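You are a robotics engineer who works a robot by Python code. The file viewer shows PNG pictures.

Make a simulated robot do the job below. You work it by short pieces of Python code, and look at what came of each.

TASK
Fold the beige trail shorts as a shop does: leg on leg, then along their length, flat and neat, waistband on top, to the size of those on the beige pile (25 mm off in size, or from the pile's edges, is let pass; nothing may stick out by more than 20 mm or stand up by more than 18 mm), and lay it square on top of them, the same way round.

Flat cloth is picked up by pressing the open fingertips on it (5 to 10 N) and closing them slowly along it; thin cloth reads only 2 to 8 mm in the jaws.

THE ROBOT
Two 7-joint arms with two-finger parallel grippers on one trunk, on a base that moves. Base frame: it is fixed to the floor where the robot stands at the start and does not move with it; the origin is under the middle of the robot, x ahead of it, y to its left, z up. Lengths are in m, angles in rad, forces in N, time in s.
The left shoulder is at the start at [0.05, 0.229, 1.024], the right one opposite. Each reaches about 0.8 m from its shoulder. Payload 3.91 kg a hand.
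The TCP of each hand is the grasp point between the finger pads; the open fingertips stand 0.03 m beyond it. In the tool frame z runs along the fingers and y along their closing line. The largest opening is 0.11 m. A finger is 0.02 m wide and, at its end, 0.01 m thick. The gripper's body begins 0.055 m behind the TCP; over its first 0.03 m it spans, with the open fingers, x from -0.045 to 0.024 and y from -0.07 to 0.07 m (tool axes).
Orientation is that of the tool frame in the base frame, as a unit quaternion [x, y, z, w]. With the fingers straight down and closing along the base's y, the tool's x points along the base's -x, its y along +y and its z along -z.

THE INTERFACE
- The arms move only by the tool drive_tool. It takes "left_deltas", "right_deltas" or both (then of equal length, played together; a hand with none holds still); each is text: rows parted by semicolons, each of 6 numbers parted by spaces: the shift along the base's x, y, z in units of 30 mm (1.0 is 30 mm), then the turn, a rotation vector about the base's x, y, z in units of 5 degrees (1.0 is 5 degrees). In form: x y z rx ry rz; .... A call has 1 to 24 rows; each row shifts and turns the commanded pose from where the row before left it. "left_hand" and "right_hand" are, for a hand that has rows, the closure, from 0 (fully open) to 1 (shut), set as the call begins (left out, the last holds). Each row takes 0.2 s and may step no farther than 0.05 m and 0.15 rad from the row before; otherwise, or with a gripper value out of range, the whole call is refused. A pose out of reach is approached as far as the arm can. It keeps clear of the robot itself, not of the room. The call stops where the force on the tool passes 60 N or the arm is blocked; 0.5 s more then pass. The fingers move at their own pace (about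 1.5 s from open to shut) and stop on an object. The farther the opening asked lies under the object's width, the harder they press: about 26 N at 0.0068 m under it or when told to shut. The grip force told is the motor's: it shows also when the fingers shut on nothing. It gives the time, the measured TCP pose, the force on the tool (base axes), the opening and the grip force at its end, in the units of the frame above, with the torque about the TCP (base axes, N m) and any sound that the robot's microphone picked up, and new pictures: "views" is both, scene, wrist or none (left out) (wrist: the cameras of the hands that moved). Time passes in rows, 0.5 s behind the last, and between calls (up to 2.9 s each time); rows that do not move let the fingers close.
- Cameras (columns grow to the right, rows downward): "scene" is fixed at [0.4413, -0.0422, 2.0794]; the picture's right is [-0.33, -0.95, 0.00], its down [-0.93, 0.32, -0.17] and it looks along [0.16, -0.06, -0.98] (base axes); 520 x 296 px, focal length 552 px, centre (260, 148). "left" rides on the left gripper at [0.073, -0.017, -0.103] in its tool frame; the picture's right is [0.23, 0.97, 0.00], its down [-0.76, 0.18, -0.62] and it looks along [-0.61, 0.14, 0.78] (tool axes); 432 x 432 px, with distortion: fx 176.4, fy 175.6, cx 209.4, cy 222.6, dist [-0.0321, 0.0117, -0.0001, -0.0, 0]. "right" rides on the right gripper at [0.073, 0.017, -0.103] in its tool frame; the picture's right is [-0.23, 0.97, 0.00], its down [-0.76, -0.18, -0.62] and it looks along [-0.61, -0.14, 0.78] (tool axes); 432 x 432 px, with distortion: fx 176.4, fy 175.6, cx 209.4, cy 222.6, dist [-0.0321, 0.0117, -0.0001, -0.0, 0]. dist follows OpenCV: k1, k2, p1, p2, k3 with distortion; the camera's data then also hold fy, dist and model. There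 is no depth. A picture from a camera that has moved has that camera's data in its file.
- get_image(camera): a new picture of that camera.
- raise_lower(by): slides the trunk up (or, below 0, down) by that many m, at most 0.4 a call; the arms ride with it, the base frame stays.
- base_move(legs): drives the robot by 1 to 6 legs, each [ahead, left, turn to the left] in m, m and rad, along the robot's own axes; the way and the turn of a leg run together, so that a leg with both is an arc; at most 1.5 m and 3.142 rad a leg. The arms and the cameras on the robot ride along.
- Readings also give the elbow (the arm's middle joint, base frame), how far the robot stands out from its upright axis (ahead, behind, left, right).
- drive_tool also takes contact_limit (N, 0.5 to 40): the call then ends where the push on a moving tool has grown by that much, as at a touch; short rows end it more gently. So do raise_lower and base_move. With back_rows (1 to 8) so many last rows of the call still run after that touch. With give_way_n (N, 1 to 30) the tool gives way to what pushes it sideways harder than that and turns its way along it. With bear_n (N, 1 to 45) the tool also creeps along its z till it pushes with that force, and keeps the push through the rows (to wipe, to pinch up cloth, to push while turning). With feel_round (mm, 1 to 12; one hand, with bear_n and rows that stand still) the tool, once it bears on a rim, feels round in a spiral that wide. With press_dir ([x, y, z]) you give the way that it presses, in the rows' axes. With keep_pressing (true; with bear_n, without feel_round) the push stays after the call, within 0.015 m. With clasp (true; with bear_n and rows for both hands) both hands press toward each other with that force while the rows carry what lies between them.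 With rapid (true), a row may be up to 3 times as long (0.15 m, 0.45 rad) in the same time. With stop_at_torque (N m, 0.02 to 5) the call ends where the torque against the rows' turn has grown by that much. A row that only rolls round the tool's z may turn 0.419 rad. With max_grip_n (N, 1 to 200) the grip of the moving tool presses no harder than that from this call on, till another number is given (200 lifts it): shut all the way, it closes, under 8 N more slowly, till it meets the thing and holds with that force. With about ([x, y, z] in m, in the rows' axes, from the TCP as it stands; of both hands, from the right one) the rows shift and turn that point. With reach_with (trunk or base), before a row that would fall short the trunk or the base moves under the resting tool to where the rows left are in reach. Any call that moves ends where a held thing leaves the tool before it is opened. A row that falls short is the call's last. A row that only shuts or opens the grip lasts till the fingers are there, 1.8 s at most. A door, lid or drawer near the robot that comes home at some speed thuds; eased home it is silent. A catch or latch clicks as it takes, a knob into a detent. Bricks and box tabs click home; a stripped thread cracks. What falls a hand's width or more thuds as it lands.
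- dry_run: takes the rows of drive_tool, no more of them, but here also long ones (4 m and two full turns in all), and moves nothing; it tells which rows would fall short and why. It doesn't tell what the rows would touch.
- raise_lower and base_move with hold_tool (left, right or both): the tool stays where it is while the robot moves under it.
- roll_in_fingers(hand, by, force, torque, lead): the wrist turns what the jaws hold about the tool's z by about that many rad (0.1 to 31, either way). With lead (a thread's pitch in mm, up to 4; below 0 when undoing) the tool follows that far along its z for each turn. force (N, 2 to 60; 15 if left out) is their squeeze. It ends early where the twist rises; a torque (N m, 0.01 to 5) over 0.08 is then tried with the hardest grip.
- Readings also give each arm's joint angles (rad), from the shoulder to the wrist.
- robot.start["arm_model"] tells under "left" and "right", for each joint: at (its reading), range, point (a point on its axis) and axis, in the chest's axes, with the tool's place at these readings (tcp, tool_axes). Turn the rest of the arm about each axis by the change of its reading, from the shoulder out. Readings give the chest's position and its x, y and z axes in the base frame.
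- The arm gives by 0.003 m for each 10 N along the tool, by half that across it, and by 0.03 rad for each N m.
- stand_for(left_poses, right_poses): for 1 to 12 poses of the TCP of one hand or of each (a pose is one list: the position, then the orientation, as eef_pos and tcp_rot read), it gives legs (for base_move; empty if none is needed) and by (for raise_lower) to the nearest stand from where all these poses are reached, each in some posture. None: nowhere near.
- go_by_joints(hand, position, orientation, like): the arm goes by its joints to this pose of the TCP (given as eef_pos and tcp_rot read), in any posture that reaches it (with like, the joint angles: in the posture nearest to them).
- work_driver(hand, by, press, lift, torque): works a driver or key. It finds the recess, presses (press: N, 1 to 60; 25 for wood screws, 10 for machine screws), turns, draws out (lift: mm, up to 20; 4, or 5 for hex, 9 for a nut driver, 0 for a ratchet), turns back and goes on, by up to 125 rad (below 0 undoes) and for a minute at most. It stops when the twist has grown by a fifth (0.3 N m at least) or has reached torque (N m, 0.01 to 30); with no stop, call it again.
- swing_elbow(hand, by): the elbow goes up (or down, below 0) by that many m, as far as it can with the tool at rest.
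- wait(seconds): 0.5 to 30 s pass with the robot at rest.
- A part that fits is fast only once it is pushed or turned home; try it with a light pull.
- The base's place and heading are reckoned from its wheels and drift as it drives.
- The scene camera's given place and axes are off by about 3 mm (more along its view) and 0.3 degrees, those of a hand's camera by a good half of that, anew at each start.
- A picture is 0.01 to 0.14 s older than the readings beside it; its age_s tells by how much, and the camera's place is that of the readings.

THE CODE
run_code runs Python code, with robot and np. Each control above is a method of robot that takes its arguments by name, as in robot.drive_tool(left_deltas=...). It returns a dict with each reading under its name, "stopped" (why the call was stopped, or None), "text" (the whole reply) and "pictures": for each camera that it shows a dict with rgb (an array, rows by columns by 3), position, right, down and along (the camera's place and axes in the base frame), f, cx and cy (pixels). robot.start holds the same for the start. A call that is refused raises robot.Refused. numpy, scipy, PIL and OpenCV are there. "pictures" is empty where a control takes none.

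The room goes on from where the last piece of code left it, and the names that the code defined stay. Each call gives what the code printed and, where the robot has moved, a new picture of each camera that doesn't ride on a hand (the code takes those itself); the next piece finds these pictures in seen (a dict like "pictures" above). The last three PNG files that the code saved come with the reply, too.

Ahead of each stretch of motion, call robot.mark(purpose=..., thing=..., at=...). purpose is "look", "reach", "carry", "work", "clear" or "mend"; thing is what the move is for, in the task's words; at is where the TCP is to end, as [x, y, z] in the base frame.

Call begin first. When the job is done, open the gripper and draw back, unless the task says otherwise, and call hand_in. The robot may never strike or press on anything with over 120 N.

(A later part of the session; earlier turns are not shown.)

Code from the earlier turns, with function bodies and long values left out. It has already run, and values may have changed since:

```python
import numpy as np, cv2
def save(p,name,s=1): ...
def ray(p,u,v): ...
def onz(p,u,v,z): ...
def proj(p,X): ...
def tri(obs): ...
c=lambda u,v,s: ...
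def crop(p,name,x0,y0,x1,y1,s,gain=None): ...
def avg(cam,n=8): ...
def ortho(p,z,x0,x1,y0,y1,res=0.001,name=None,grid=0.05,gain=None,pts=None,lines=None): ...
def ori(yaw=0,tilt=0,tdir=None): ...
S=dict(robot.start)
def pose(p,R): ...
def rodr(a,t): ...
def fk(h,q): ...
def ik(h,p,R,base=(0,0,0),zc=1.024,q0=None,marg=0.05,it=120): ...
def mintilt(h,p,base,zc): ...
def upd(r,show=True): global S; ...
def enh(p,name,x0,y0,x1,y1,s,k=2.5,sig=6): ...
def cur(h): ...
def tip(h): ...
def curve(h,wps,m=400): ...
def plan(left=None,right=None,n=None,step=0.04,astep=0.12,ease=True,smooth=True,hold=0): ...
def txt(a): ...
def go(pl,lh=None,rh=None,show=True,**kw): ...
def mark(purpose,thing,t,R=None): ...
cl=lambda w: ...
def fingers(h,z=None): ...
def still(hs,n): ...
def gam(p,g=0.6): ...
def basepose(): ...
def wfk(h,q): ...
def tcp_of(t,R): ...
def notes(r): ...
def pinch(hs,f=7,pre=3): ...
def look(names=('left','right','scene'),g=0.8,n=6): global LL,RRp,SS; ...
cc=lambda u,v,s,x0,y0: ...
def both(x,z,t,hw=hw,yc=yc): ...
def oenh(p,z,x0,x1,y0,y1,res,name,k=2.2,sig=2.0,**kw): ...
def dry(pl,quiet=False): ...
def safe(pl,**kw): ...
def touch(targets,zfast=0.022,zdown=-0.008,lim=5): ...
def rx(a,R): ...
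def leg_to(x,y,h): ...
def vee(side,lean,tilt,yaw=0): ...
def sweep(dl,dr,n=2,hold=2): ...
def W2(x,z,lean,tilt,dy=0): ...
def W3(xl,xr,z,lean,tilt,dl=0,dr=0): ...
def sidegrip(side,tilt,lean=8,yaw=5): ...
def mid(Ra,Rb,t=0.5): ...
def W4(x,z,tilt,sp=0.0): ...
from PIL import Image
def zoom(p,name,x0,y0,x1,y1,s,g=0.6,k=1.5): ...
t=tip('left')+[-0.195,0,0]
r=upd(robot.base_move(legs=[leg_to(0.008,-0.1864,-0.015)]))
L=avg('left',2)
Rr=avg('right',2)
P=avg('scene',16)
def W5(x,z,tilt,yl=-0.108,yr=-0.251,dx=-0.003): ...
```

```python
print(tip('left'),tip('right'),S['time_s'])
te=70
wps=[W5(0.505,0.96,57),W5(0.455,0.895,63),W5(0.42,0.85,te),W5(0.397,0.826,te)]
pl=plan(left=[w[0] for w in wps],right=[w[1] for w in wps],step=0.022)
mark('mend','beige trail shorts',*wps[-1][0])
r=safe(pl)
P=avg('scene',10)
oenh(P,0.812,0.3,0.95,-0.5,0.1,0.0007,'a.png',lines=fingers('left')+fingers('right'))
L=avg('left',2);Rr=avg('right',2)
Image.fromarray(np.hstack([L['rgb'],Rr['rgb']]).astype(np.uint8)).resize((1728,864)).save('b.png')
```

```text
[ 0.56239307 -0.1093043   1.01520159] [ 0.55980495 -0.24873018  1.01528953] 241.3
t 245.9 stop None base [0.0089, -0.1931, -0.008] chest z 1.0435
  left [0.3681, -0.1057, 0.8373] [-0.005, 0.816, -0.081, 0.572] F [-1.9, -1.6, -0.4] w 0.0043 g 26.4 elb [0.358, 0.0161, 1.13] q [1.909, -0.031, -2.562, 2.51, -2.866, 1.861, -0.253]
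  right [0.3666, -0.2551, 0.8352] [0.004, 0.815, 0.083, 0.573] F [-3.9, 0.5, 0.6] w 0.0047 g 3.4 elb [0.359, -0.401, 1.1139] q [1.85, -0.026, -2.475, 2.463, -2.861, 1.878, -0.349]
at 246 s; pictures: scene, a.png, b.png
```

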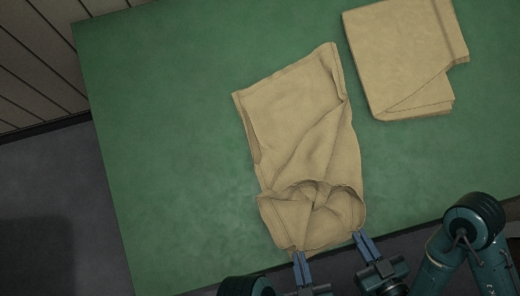

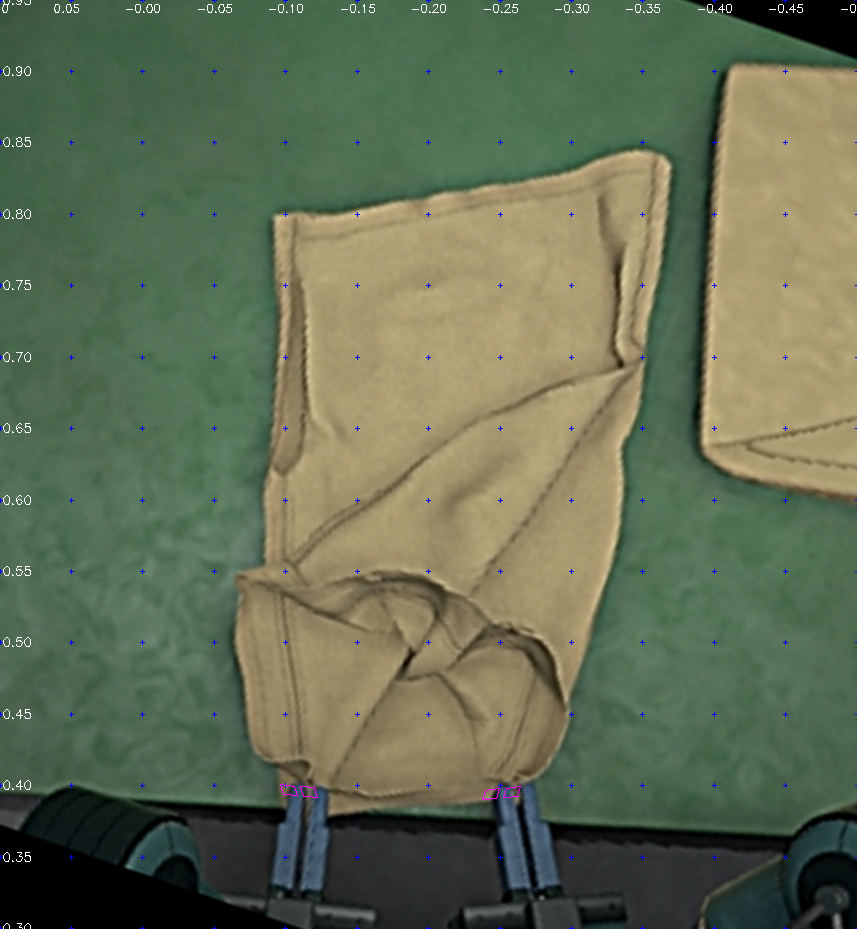

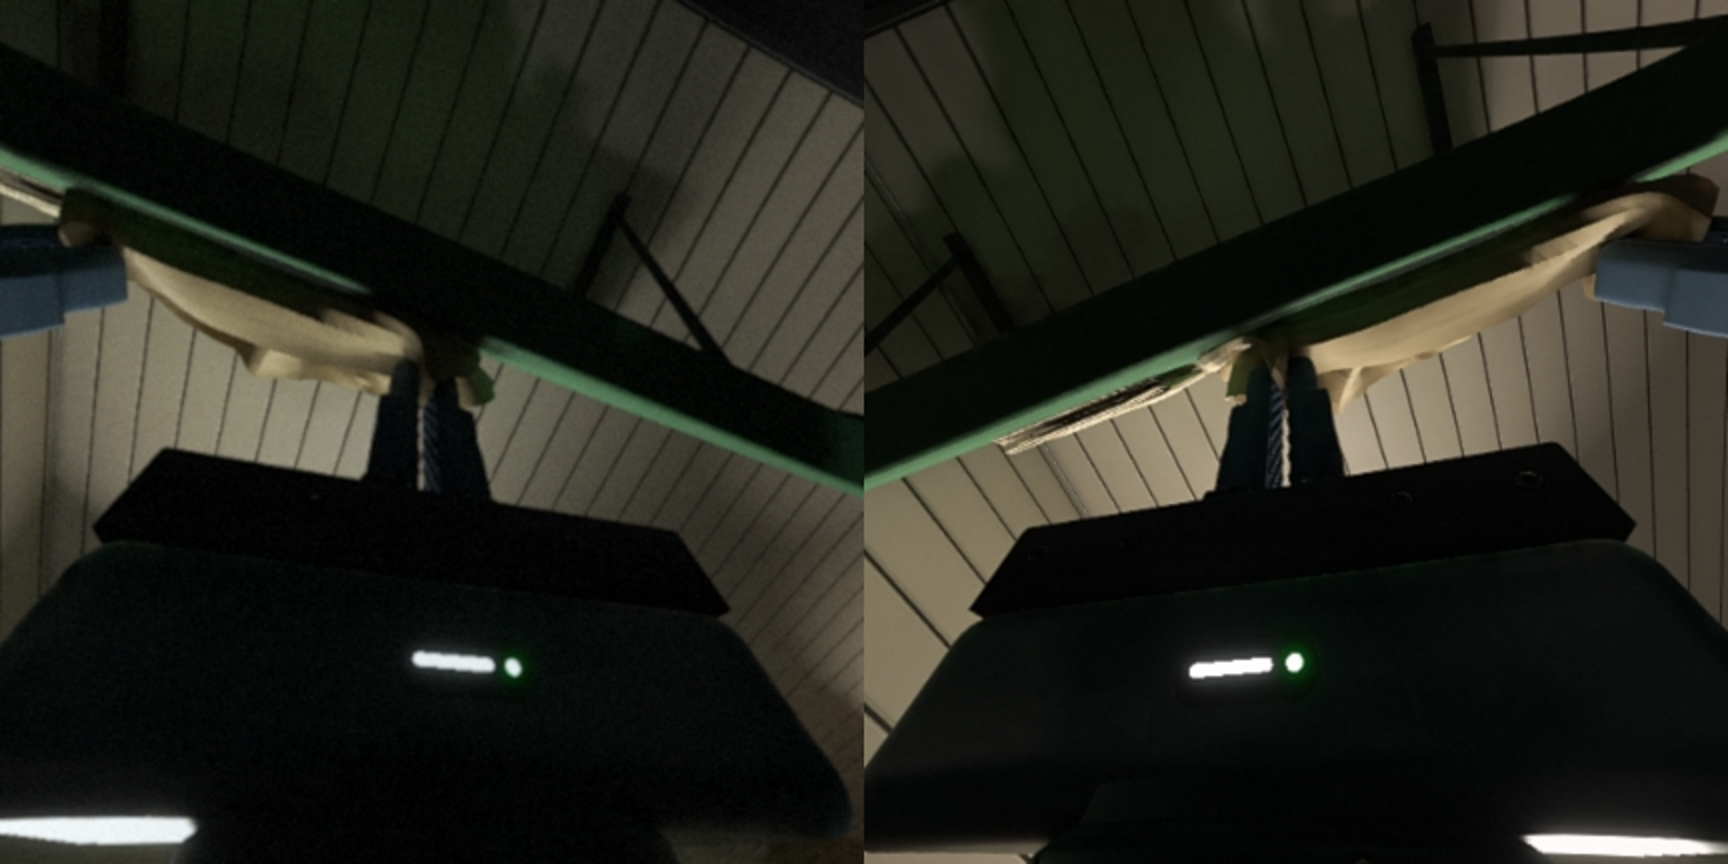

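```python
P=avg('scene',24)
M1=P
oenh(P,0.82,0.36,0.72,-0.37,-0.02,0.00035,'a.png',lines=fingers('left')+fingers('right'))
L=avg('left',8);Rr=avg('right',8)
zoom(L,'b.png',0,80,290,230,5,g=0.5,k=2.0)
zoom(Rr,'c.png',140,80,432,230,5,g=0.5,k=2.0)
```

```text
at 246 s; pictures: a.png, b.png, c.png
```

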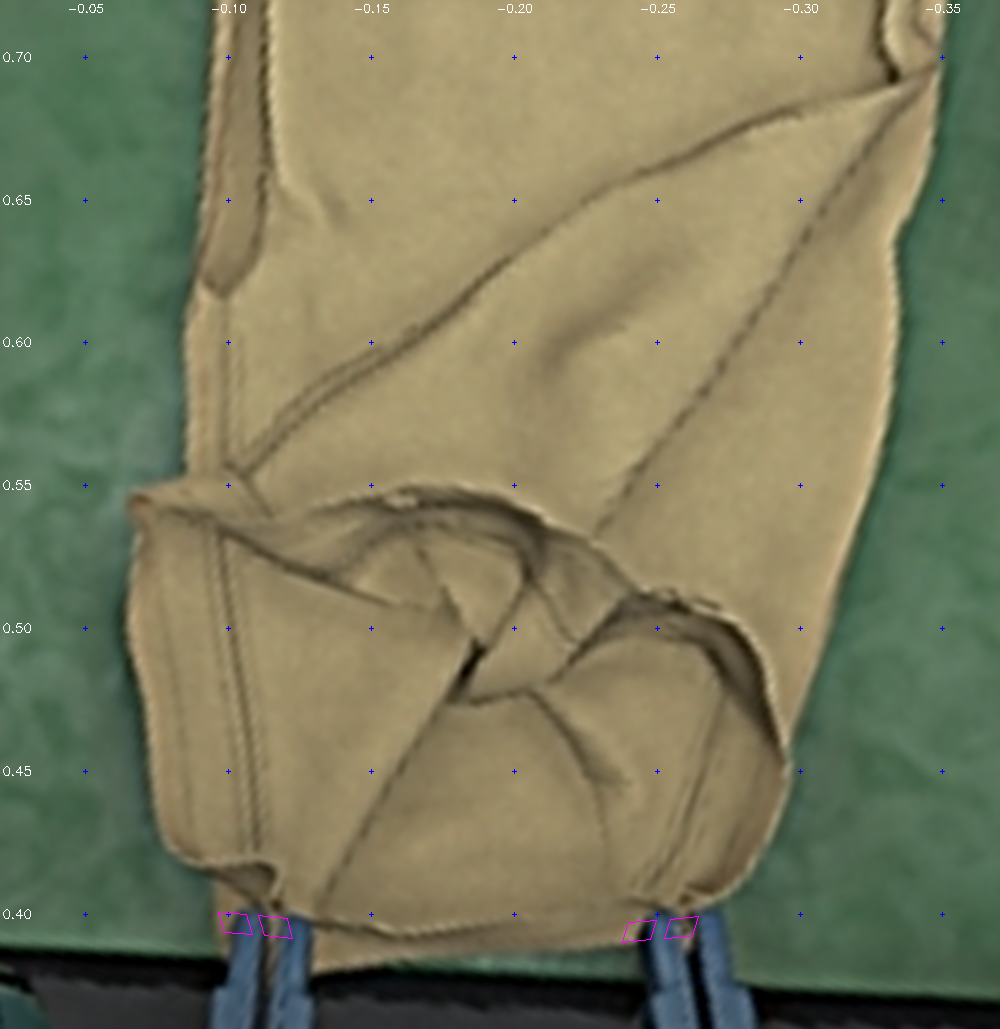

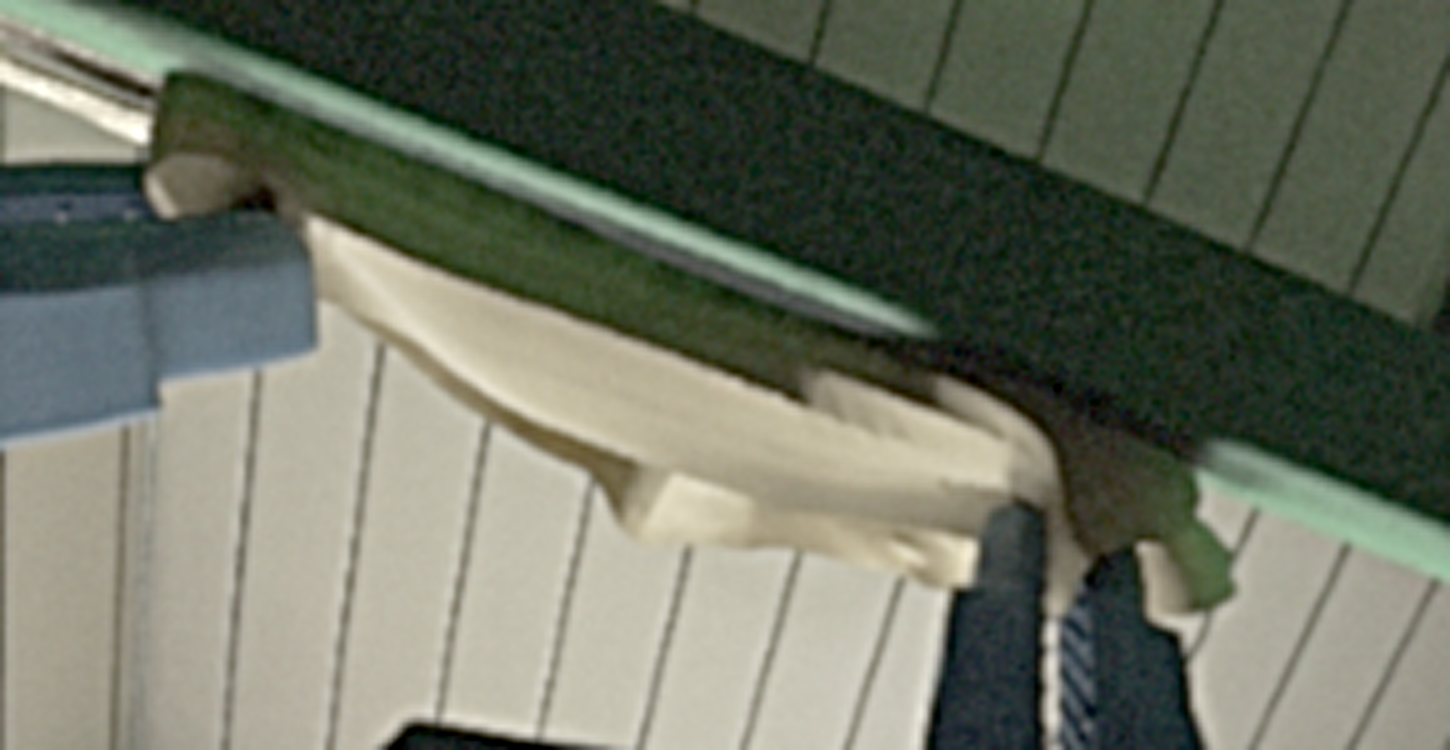

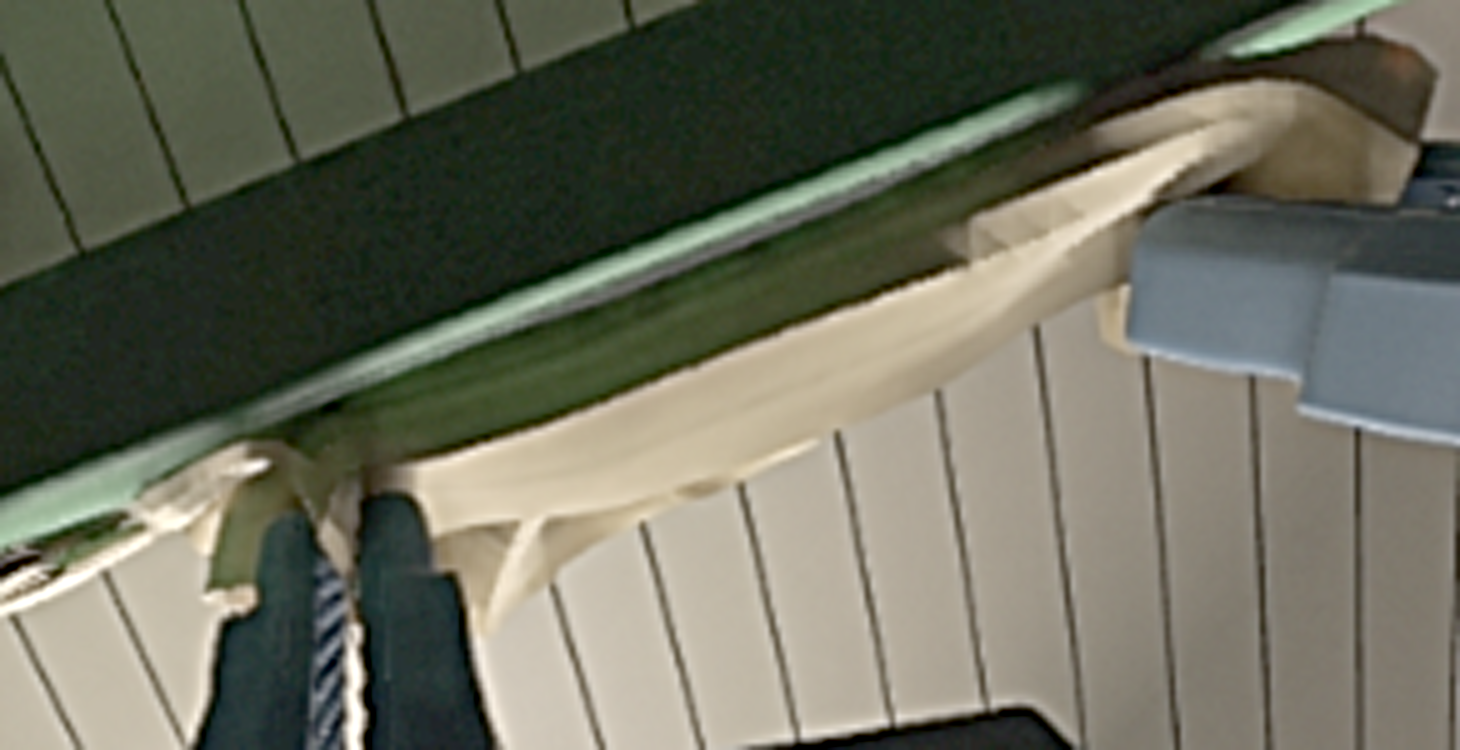

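```python
print(tip('left'),tip('right'))
for dx,z,t in ((-0.02,0.82,70),(-0.02,0.82,76),(-0.02,0.815,80),(-0.015,0.82,74)):
    pl=plan(right=[(tip('right')*[1,1,0]+[dx,0,z],sidegrip('right',t))],step=0.012)
    print(dx,z,t,end=' ');dry(pl)
for back in (0.0,0.015):
  pl=plan(left=[(tip('left')+[-back,0,0.03],sidegrip('left',64)),([0.405,-0.115,0.90],sidegrip('left',48)),([0.435,-0.14,0.94],ori(-15,25))],
        right=[(tip('right')+[-back,0,0.03],sidegrip('right',64)),([0.41,-0.28,0.90],sidegrip('right',48)),([0.46,-0.33,0.96],ori(35,25))],step=0.03)
  dry(pl)
```

```text
[ 0.39613991 -0.10949558  0.82733219] [ 0.3946548  -0.2511767   0.82532397]
-0.02 0.82 70 rows 2 every row is in reach
-0.02 0.82 76 rows 2 right hand would fall short: row 2 (row 2: joint 3, 6 at its end (1 is at the shoulder); short by 0.007 m and 0.035 rad; the last pose is in reach with the trunk moved by 0.05 m; with reach_with the robot looks for a place from which the rows are in reach)
-0.02 0.815 80 rows 2 right hand would fall short: row 2 (row 2: joint 3, 6 at its end (1 is at the shoulder); short by 0.013 m and 0.087 rad; another posture of the arm reaches the last pose; with reach_with the robot looks for a place from which the rows are in reach)
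-0.015 0.82 74 rows 2 every row is in reach
rows 11 left hand would fall short: row 1, 2, 3, 4, 5, 6 (row 1: joint 3, 4, 5 at its end (1 is at the shoulder); short by 0.014 m and 0.035 rad; another posture of the arm reaches the last pose; with reach_with the robot looks for a place from which the rows are in reach)
right hand would fall short: row 2, 3, 4, 5, 6, 7, 8, 9, 10 (row 2: joint 4 at its end (1 is at the shoulder); short by 0.024 m and 0.087 rad; another posture of the arm reaches the last pose; with reach_with the robot looks for a place from which the rows are in reach)
rows 11 left hand would fall short: row 1, 2, 3, 4, 5, 6 (row 1: joint 3, 4, 5 at its end (1 is at the shoulder); short by 0.015 m and 0.035 rad; another posture of the arm reaches the last pose; with reach_with the robot looks for a place from which the rows are in reach)
right hand would fall short: row 2, 3, 4, 5, 6, 7, 8, 9, 10, 11 (row 2: joint 4 at its end (1 is at the shoulder); short by 0.025 m and 0.087 rad; another posture of the arm reaches the last pose; with reach_with the robot looks for a place from which the rows are in reach)
at 246 s; pictures: scene
```

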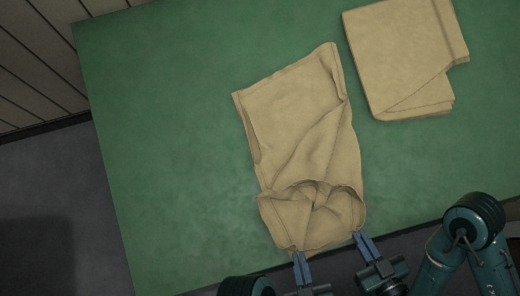

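```python
mark('mend','beige trail shorts',tip('right')+[-0.02,0,-0.005],cur('right')[1])
r=upd(robot.base_move(legs=[leg_to(-0.10,-0.185,-0.008)],hold_tool='both'));notes(r)
print(tip('left'),tip('right'))
pl=plan(right=[([0.374,-0.253,0.819],sidegrip('right',76))],left=[([0.396,-0.109,0.821],sidegrip('left',76))],step=0.008)
r=safe(pl)
P=avg('scene',10)
oenh(P,0.812,0.3,0.95,-0.5,0.1,0.0007,'a.png',lines=fingers('left')+fingers('right'))
```

```text
t 246.5 stop None base [0.0089, -0.1931, -0.008] chest z 1.0435
  left [0.3681, -0.1056, 0.8373] [-0.005, 0.816, -0.081, 0.572] F [-2.1, -1.5, -0.5] w 0.0043 g 26.2 elb [0.358, 0.0161, 1.13] q [1.909, -0.031, -2.562, 2.51, -2.866, 1.861, -0.253]
  right [0.3663, -0.2549, 0.8357] [0.004, 0.815, 0.083, 0.573] F [-3.8, 0.8, 0.5] w 0.0047 g 2.5 elb [0.359, -0.401, 1.1139] q [1.85, -0.026, -2.473, 2.464, -2.859, 1.88, -0.349]
  NOTE cut short: leg 1
[ 0.39613991 -0.10939558  0.82733219] [ 0.3943548  -0.2509767   0.82582397]
rows 4 left hand would fall short: row 2 (row 2: joint 3, 4, 5 at its end (1 is at the shoulder); short by 0.004 m and 0.035 rad; another posture of the arm reaches the last pose; with reach_with the robot looks for a place from which the rows are in reach)
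right hand would fall short: row 3, 4 (row 3: joint 3, 6 at its end (1 is at the shoulder); short by 0.004 m and 0.017 rad; the last pose is in reach with the trunk moved by 0.05 m; with reach_with the robot looks for a place from which the rows are in reach)
Traceback (most recent call last):
  File "code98", line 5, in <module>
    r=safe(pl)
  File "code47", line 19, in safe
    assert dry(pl,True),'out of reach'
           ~~~^^^^^^^^^
AssertionError: out of reach
at 247 s; pictures: scene
```

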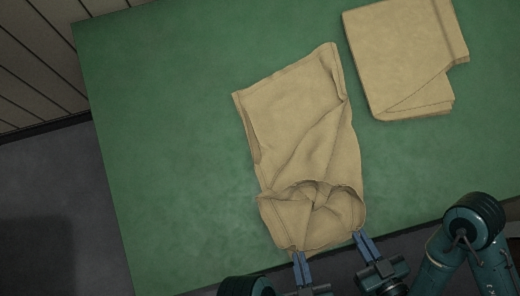

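```python
print(r['text'])
for d in ([0.0,0,0.0],[0.02,0,0.0],[0.02,0,0.02],[0,0,0.02],[0,0,-0.008]):
  for t in (64,70,76):
    pl=plan(left=[(tip('left')+d,sidegrip('left',t))],step=0.012)
    print(d,t,dry(pl,True))
```

```text
time_s: 246.5
left_eef_pos: [0.3681, -0.1056, 0.8373]
left_tcp_rot: [-0.005, 0.816, -0.081, 0.572]
left_contact_force: [-2.1, -1.5, -0.5]
left_torque: [0.08, -0.23, 0.19]
left_grip_width: 0.0043
left_gripper_force: 26.2
left_joint angles: [1.909, -0.031, -2.562, 2.51, -2.866, 1.861, -0.253]
left_elbow: [0.358, 0.0161, 1.13]
right_eef_pos: [0.3663, -0.2549, 0.8357]
right_tcp_rot: [0.004, 0.815, 0.083, 0.573]
right_contact_force: [-3.8, 0.8, 0.5]
right_torque: [-0.03, -0.13, -0.12]
right_grip_width: 0.0047
right_gripper_force: 2.5
right_joint angles: [1.85, -0.026, -2.473, 2.464, -2.859, 1.88, -0.349]
right_elbow: [0.359, -0.401, 1.1139]
trunk travel left (down, up): [-0.264, 0.239]
robot x, y, heading: [0.0089, -0.1931, -0.008]
stands out: [0.42, 0.3, 0.3, 0.3]
chest position: [0.009, -0.19, 1.0435]
chest axes: [[1.0, -0.0069, -0.0001], [0.0069, 1.0, 0.0], [0.0001, 0.0, 1.0]]
cut short: leg 1
rows 1 left hand would fall short: row 1 (row 1: joint 3, 4, 5 at its end (1 is at the shoulder); short by 0.003 m and 0.087 rad; the last pose is in reach with the trunk moved by 0.05 m; with reach_with the robot looks for a place from which the rows are in reach)
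[0.0, 0, 0.0] 64 False
[0.0, 0, 0.0] 70 True
rows 1 left hand would fall short: row 1 (row 1: joint 3, 4, 5 at its end (1 is at the shoulder); short by 0.003 m and 0.105 rad; another posture of the arm reaches the last pose; with reach_with the robot looks for a place from which the rows are in reach)
[0.0, 0, 0.0] 76 False
[0.02, 0, 0.0] 64 True
rows 2 left hand would fall short: row 2 (row 2: joint 3, 4, 5 at its end (1 is at the shoulder); short by 0.011 m and 0.017 rad; another posture of the arm reaches the last pose; with reach_with the robot looks for a place from which the rows are in reach)
[0.02, 0, 0.0] 70 False
rows 2 left hand would fall short: row 1, 2 (row 1: joint 3, 4, 5 at its end (1 is at the shoulder); short by 0.009 m and 0.052 rad; another posture of the arm reaches the last pose; with reach_with the robot looks for a place from which the rows are in reach)
[0.02, 0, 0.0] 76 False
rows 4 left hand would fall short: row 2, 4 (row 2: joint 3, 4, 5 at its end (1 is at the shoulder); short by 0.01 m and 0.035 rad; the last pose is in reach with the trunk moved by 0.05 m; with reach_with the robot looks for a place from which the rows are in reach)
[0.02, 0, 0.02] 64 False
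[0.02, 0, 0.02] 70 True
rows 4 left hand would fall short: row 3 (row 3: joint 3, 4, 5 at its end (1 is at the shoulder); short by 0.008 m and 0.035 rad; another posture of the arm reaches the last pose; with reach_with the robot looks for a place from which the rows are in reach)
[0.02, 0, 0.02] 76 False
rows 2 left hand would fall short: row 1, 2 (row 1: joint 3, 4, 5 at its end (1 is at the shoulder); short by 0.011 m and 0.052 rad; the last pose is in reach with the trunk moved by 0.05 m; with reach_with the robot looks for a place from which the rows are in reach)
[0, 0, 0.02] 64 False
rows 2 left hand would fall short: row 1, 2 (row 1: joint 3, 4, 5 at its end (1 is at the shoulder); short by 0.008 m and 0.0 rad; the last pose is in reach with the trunk moved by 0.05 m; with reach_with the robot looks for a place from which the rows are in reach)
[0, 0, 0.02] 70 False
[0, 0, 0.02] 76 True
rows 1 left hand would fall short: row 1 (row 1: joint 3, 4, 5 at its end (1 is at the shoulder); short by 0.002 m and 0.052 rad; the last pose is in reach with the trunk moved by 0.05 m; with reach_with the robot looks for a place from which the rows are in reach)
[0, 0, -0.008] 64 False
rows 1 left hand would fall short: row 1 (row 1: joint 3, 4, 5 at its end (1 is at the shoulder); short by 0.007 m and 0.0 rad; another posture of the arm reaches the last pose; with reach_with the robot looks for a place from which the rows are in reach)
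[0, 0, -0.008] 70 False
rows 1 left hand would fall short: row 1 (row 1: joint 3, 4, 5 at its end (1 is at the shoulder); short by 0.011 m and 0.105 rad; another posture of the arm reaches the last pose; with reach_with the robot looks for a place from which the rows are in reach)
[0, 0, -0.008] 76 False
at 247 s; pictures: scene
```

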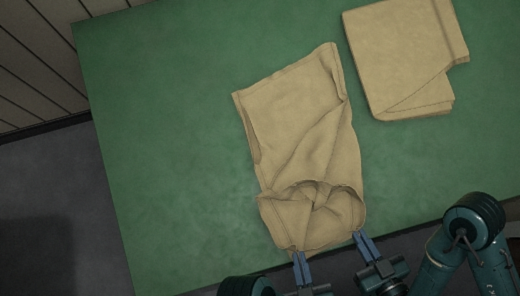

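```python
pl=plan(right=[([0.374,-0.252,0.82],sidegrip('right',70))],step=0.008)
mark('mend','beige trail shorts',[0.374,-0.252,0.82],sidegrip('right',70))
r=safe(pl)
mark('clear','beige trail shorts',tip('left')+[-0.1,0,0],cur('left')[1])
r=go(still(['left','right'],1),lh=cl(0.03),rh=cl(0.03));notes(r)
P=avg('scene',8)
oenh(P,0.815,0.3,0.72,-0.4,0.0,0.0005,'a.png',lines=fingers('left')+fingers('right'))
```

```text
t 248.4 stop None base [0.0089, -0.1931, -0.008] chest z 1.0437
  left [0.3682, -0.1057, 0.8374] [-0.005, 0.816, -0.08, 0.572] F [-2.9, -1.7, -0.4] w 0.0043 g 25.5 elb [0.3581, 0.0159, 1.1312] q [1.909, -0.031, -2.562, 2.51, -2.866, 1.861, -0.253]
  right [0.3465, -0.2559, 0.8308] [0.004, 0.815, 0.083, 0.573] F [-2.9, 1.2, 0.5] w 0.005 g 3.3 elb [0.3561, -0.3679, 1.1119] q [1.848, -0.136, -2.505, 2.491, -2.791, 1.943, -0.23]
t 249.1 stop None base [0.0089, -0.1931, -0.008] chest z 1.0437
  left [0.3681, -0.1056, 0.8373] [-0.005, 0.816, -0.081, 0.572] F [-3.1, -1.1, -0.6] w 0.0302 g 0.0 elb [0.3581, 0.0159, 1.1312] q [1.909, -0.031, -2.562, 2.51, -2.866, 1.861, -0.253]
  right [0.3463, -0.2559, 0.8307] [0.004, 0.816, 0.083, 0.573] F [-4.0, 0.7, 0.2] w 0.0299 g 0.2 elb [0.356, -0.367, 1.112] q [1.848, -0.136, -2.505, 2.491, -2.791, 1.943, -0.23]
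at 249 s; pictures: scene, a.png
```

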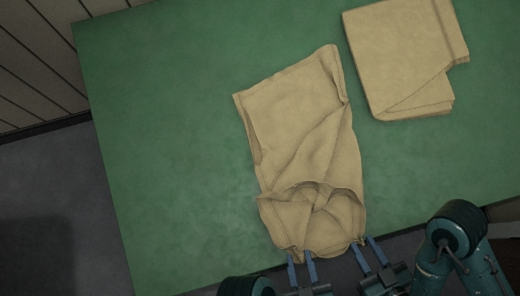

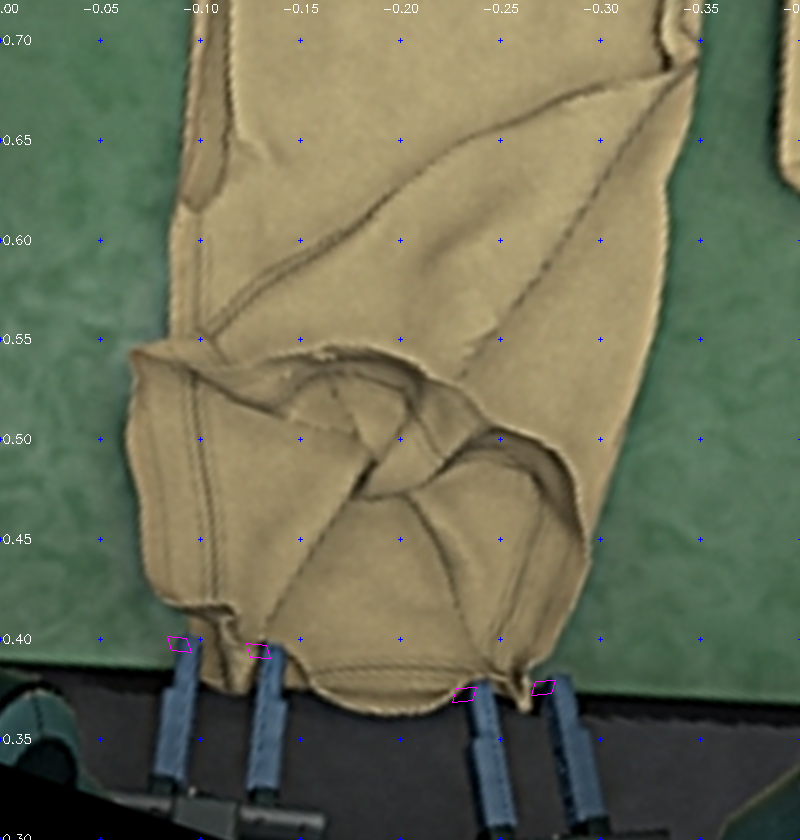

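```python
r=upd(robot.base_move(legs=[leg_to(-0.095,-0.19,-0.008)]));notes(r)
P=avg('scene',12)
oenh(P,0.815,0.3,0.72,-0.4,0.0,0.0005,'a.png',lines=fingers('left')+fingers('right'))
L=avg('left',4);Rr=avg('right',4)
zoom(L,'b.png',0,60,290,230,5,g=0.5,k=2.0)
zoom(Rr,'c.png',140,60,432,230,5,g=0.5,k=2.0)
pl=plan(left=[(tip('left')+[0.03,0,0.035],sidegrip('left',68)),([0.385,-0.115,0.91],sidegrip('left',50)),([0.435,-0.14,0.94],ori(-15,28))],
        right=[(tip('right')+[0.03,0,0.035],sidegrip('right',68)),([0.385,-0.29,0.91],sidegrip('right',50)),([0.46,-0.33,0.96],ori(35,28))],step=0.03)
dry(pl)
```

```text
t 250.8 stop None base [-0.089, -0.1915, -0.004] chest z 1.0438
  left [0.2662, -0.1026, 0.8373] [-0.005, 0.816, -0.08, 0.572] F [-3.1, -1.3, -0.6] w 0.0302 g 0.1 elb [0.2563, 0.0191, 1.1311] q [1.909, -0.031, -2.562, 2.508, -2.866, 1.859, -0.253]
  right [0.2448, -0.2526, 0.8308] [0.003, 0.815, 0.083, 0.573] F [-4.0, 0.7, 0.2] w 0.0299 g 0.0 elb [0.2539, -0.3651, 1.112] q [1.848, -0.136, -2.505, 2.491, -2.791, 1.943, -0.23]
rows 12 every row is in reach
at 251 s; pictures: scene, a.png, b.png, c.png
```

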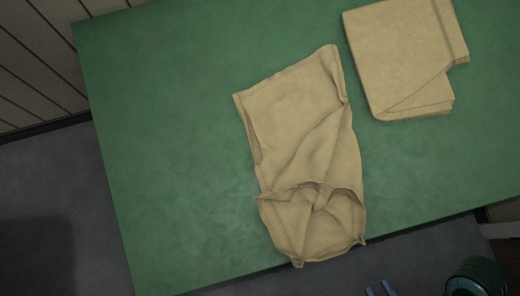

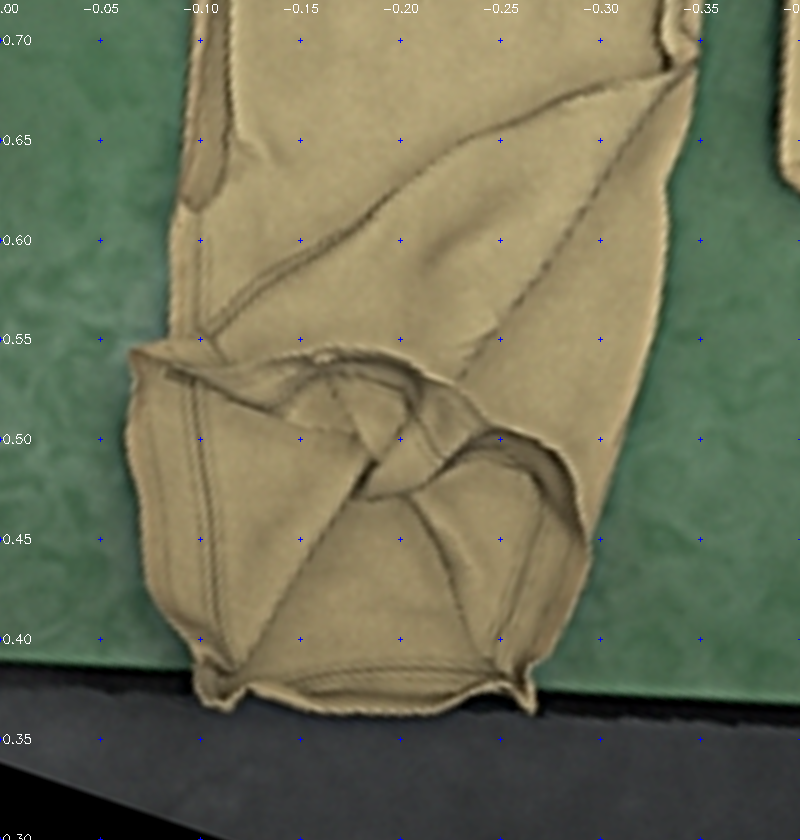

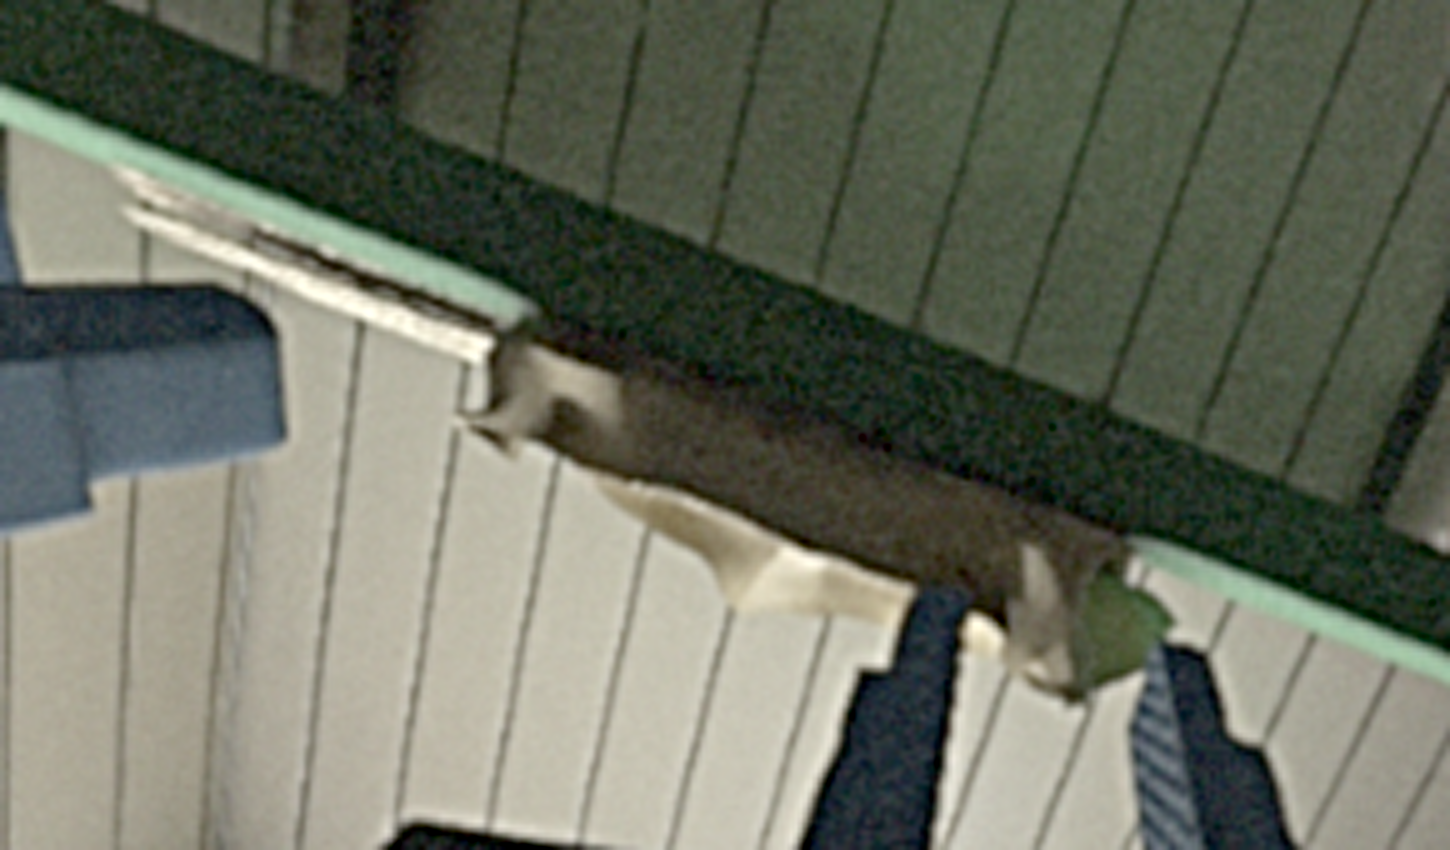

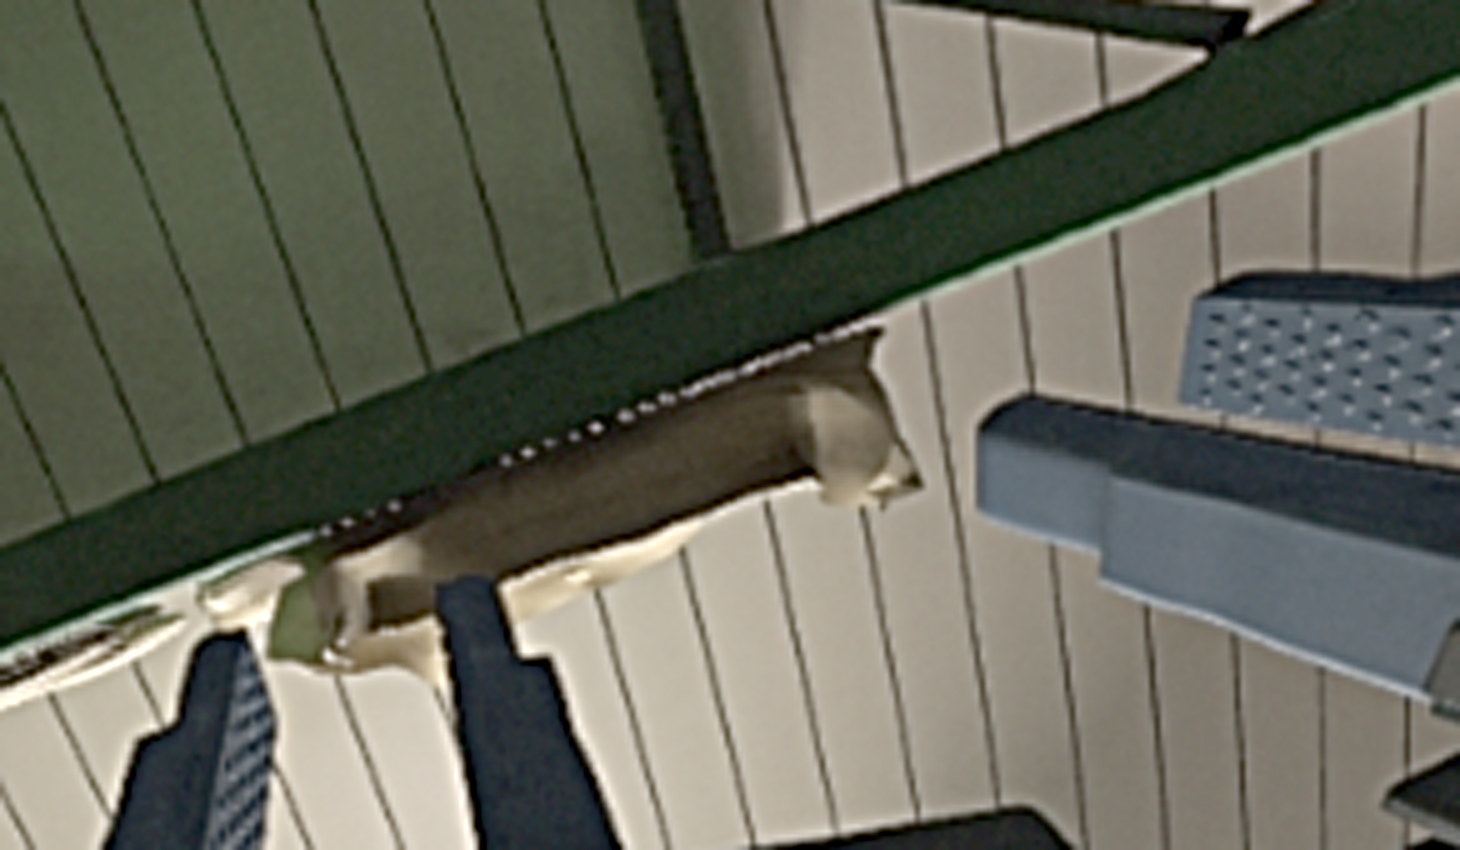

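```python
LA0,RA0=L,Rr
pl=plan(left=[(tip('left')+[0.025,0,0.035],sidegrip('left',68)),([0.37,-0.115,0.905],sidegrip('left',52)),([0.42,-0.145,0.925],ori(-18,32))],
        right=[(tip('right')+[0.025,0,0.035],sidegrip('right',68)),([0.375,-0.29,0.91],sidegrip('right',52)),([0.47,-0.315,0.95],ori(35,28))],step=0.035)
mark('mend','beige trail shorts',[0.42,-0.145,0.925],ori(-18,32))
r=safe(pl)
P=avg('scene',8)
L=avg('left',8);Rr=avg('right',8)
zoom(L,'b.png',60,0,360,230,5,g=0.9,k=2.2)
zoom(Rr,'c.png',150,0,432,260,5,g=1.0,k=2.2)
```

```text
rows 12 left hand would fall short: row 1, 2 (row 1: joint 3, 4, 5 at its end (1 is at the shoulder); short by 0.009 m and 0.0 rad; another posture of the arm reaches the last pose; with reach_with the robot looks for a place from which the rows are in reach)
right hand would fall short: row 2, 3 (row 2: joint 4 at its end (1 is at the shoulder); short by 0.022 m and 0.017 rad; another posture of the arm reaches the last pose; with reach_with the robot looks for a place from which the rows are in reach)
Traceback (most recent call last):
  File "code102", line 5, in <module>
    r=safe(pl)
  File "code47", line 19, in safe
    assert dry(pl,True),'out of reach'
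           ~~~^^^^^^^^^
AssertionError: out of reach
at 251 s; pictures: scene
```

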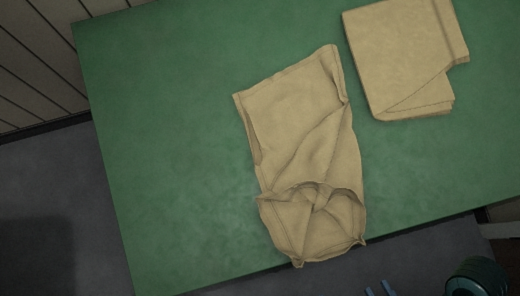

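```python
best=None
for dl,dr in (([0.03,0,0.035],[0.03,0,0.035]),([0.035,0,0.035],[0.04,0,0.035]),([0.04,0,0.04],[0.045,0,0.035])):
  for st in (0.03,0.028):
    pl=plan(left=[(tip('left')+dl,sidegrip('left',68)),([0.385,-0.115,0.91],sidegrip('left',50)),([0.42,-0.145,0.925],ori(-18,32))],
        right=[(tip('right')+dr,sidegrip('right',68)),([0.385,-0.29,0.91],sidegrip('right',50)),([0.47,-0.315,0.95],ori(35,28))],step=st)
    if best is None and dry(pl,True): best=pl
assert best
mark('mend','beige trail shorts',[0.42,-0.145,0.925],ori(-18,32))
r=safe(best)
P=avg('scene',8)
L=avg('left',8);Rr=avg('right',8)
zoom(L,'b.png',60,0,360,230,5,g=0.9,k=2.2)
zoom(Rr,'c.png',150,0,432,260,5,g=1.0,k=2.2)
```

```text
t 253.7 stop None base [-0.0894, -0.1915, -0.004] chest z 1.0431
  left [0.4045, -0.1406, 0.9498] [0.151, 0.95, -0.043, 0.271] F [-0.6, -0.9, -0.6] w 0.0302 g 0.0 elb [0.192, 0.1469, 1.2169] q [2.246, 0.407, -2.138, 1.897, -1.587, 0.885, -1.957]
  right [0.4585, -0.3236, 0.977] [-0.292, 0.925, 0.074, 0.231] F [-1.8, -0.2, -0.6] w 0.0299 g 0.2 elb [0.1751, -0.586, 1.1829] q [2.176, 0.628, -2.098, 1.648, -1.23, 0.937, -2.854]
at 254 s; pictures: scene, b.png, c.png
```

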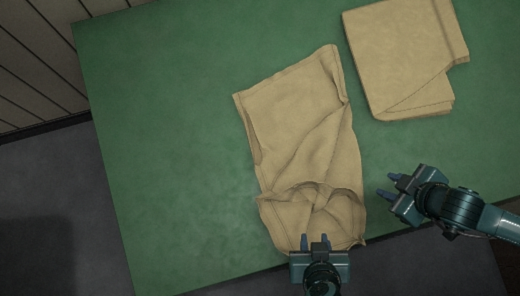

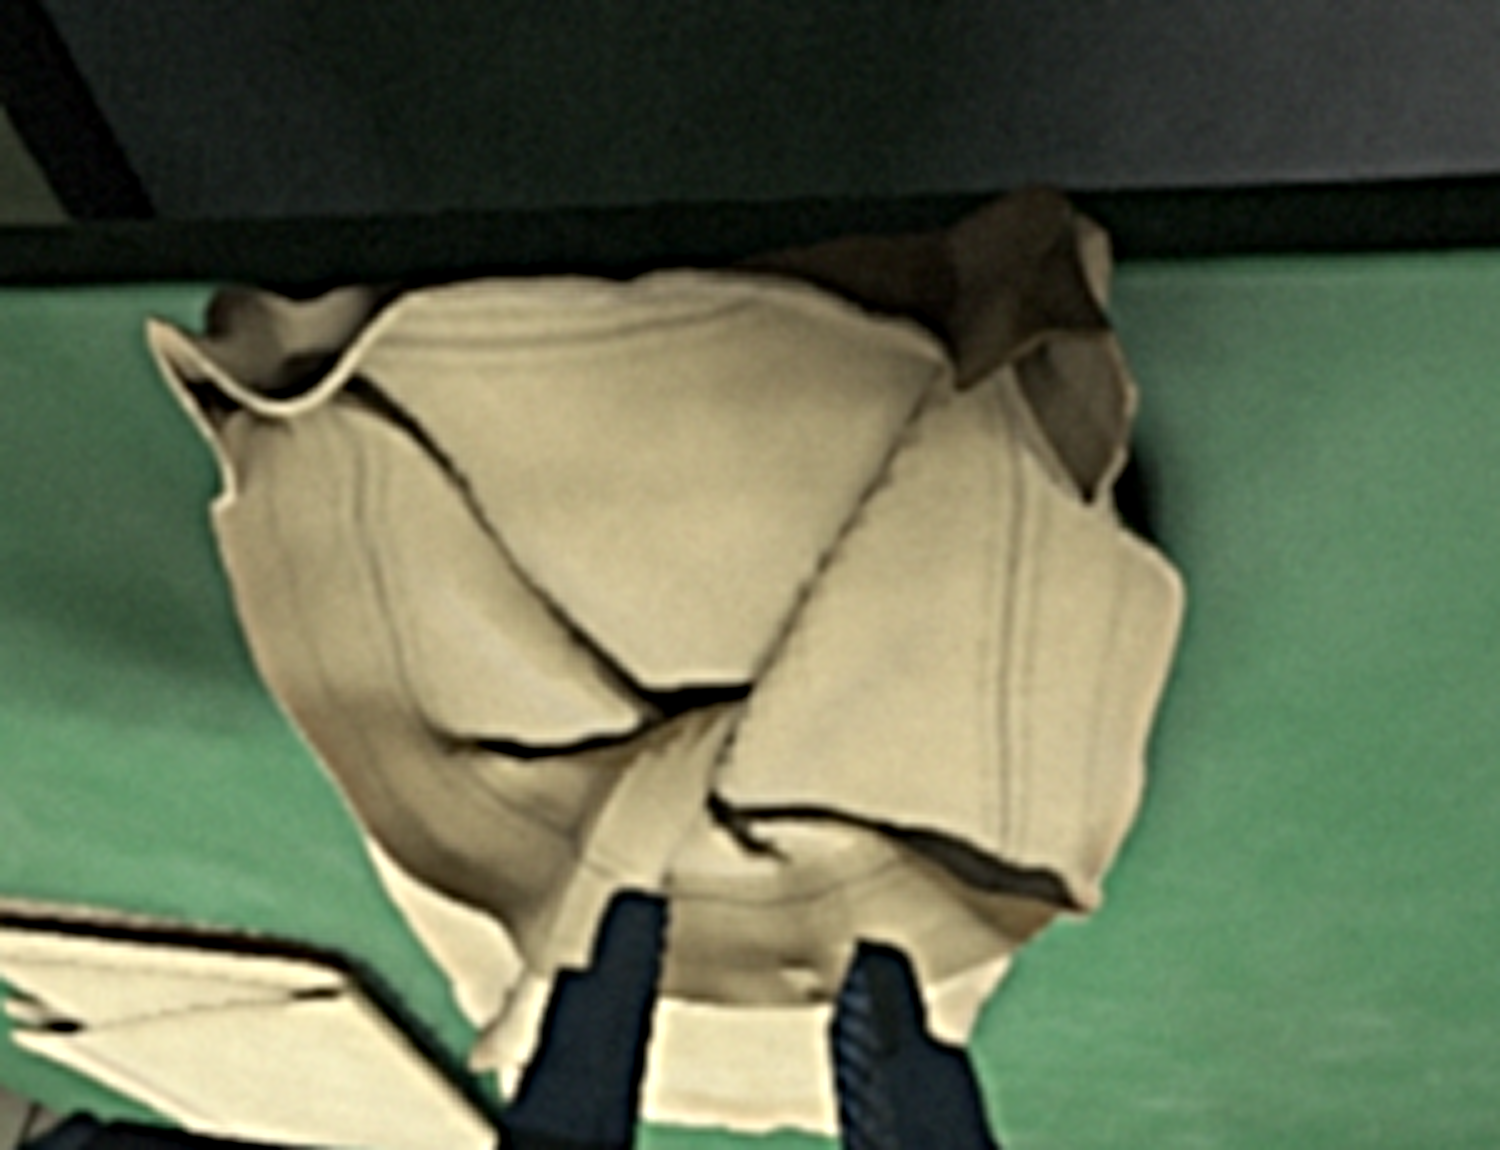

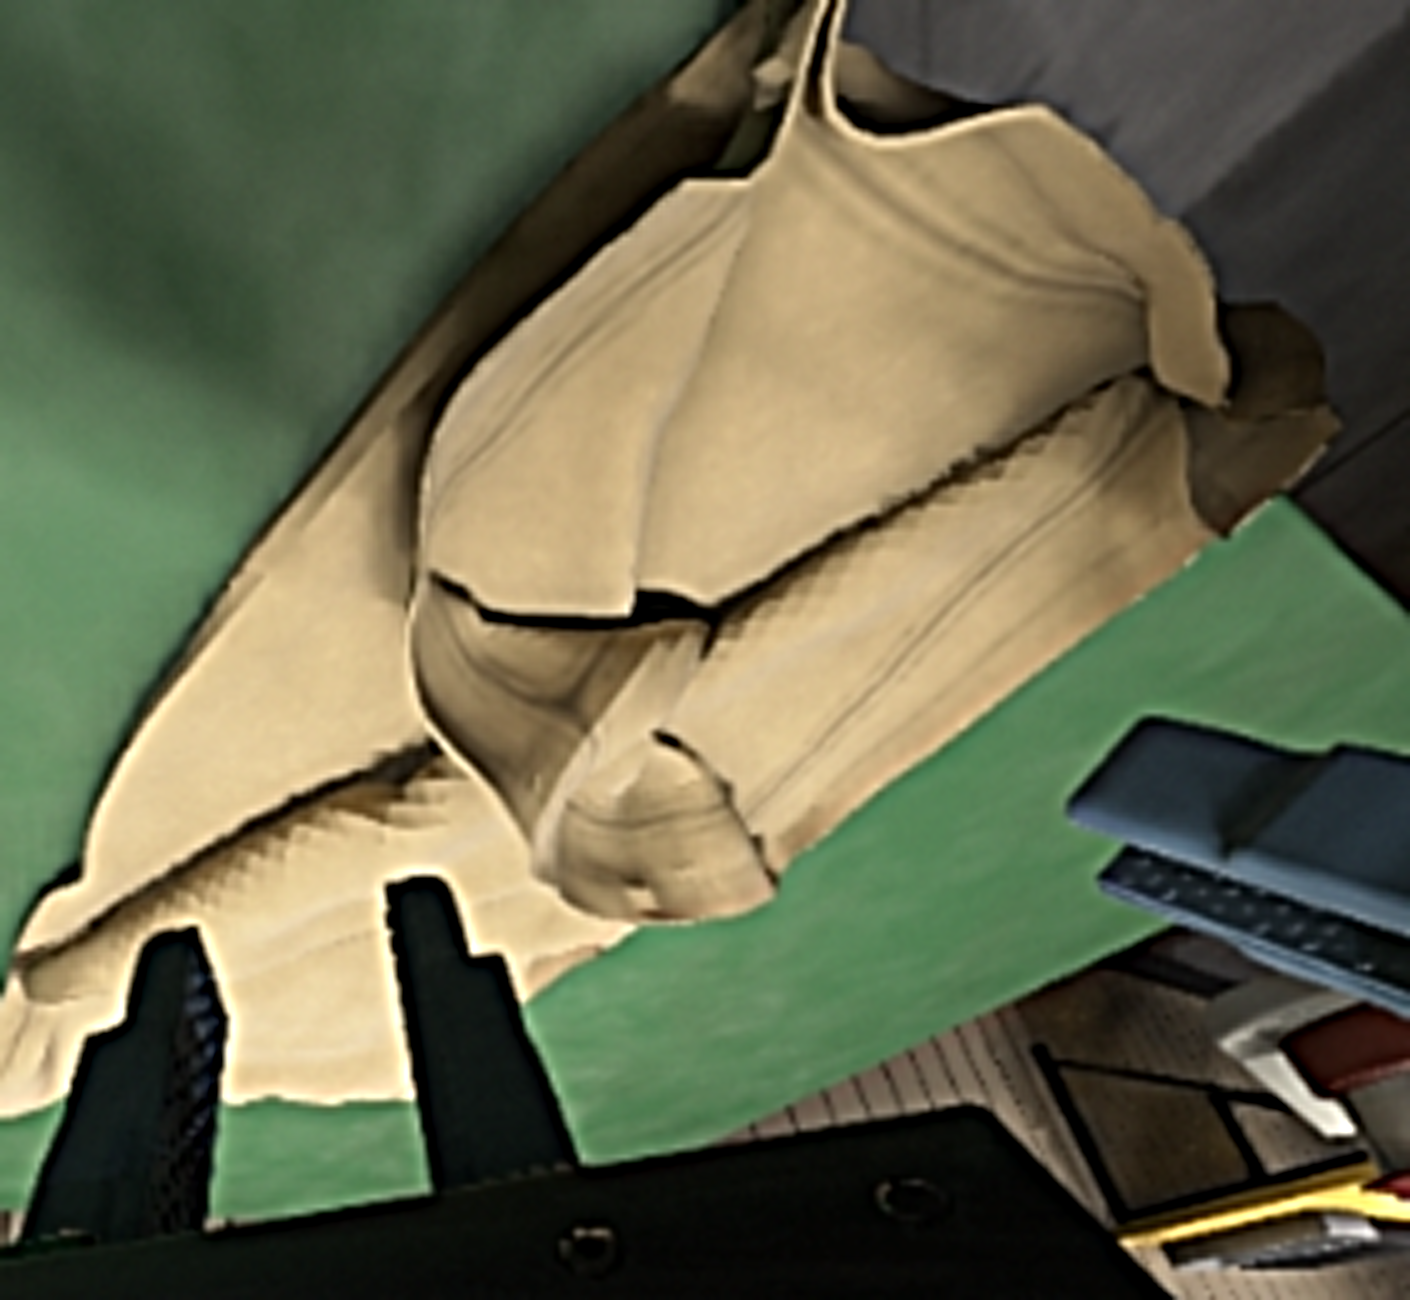

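```python
Lm,Rm=L,Rr
def T(*a):
    o=tri(list(a)) if True else None
    return o
try:
    print('CF top',tri([(Lm,(156,212)),(Rm,(259,175)),(LA0,(147,181))]))
except Exception as e: print(e)
```

```text
not enough values to unpack (expected 3, got 2)
at 254 s; pictures: none, as the robot has not moved
```

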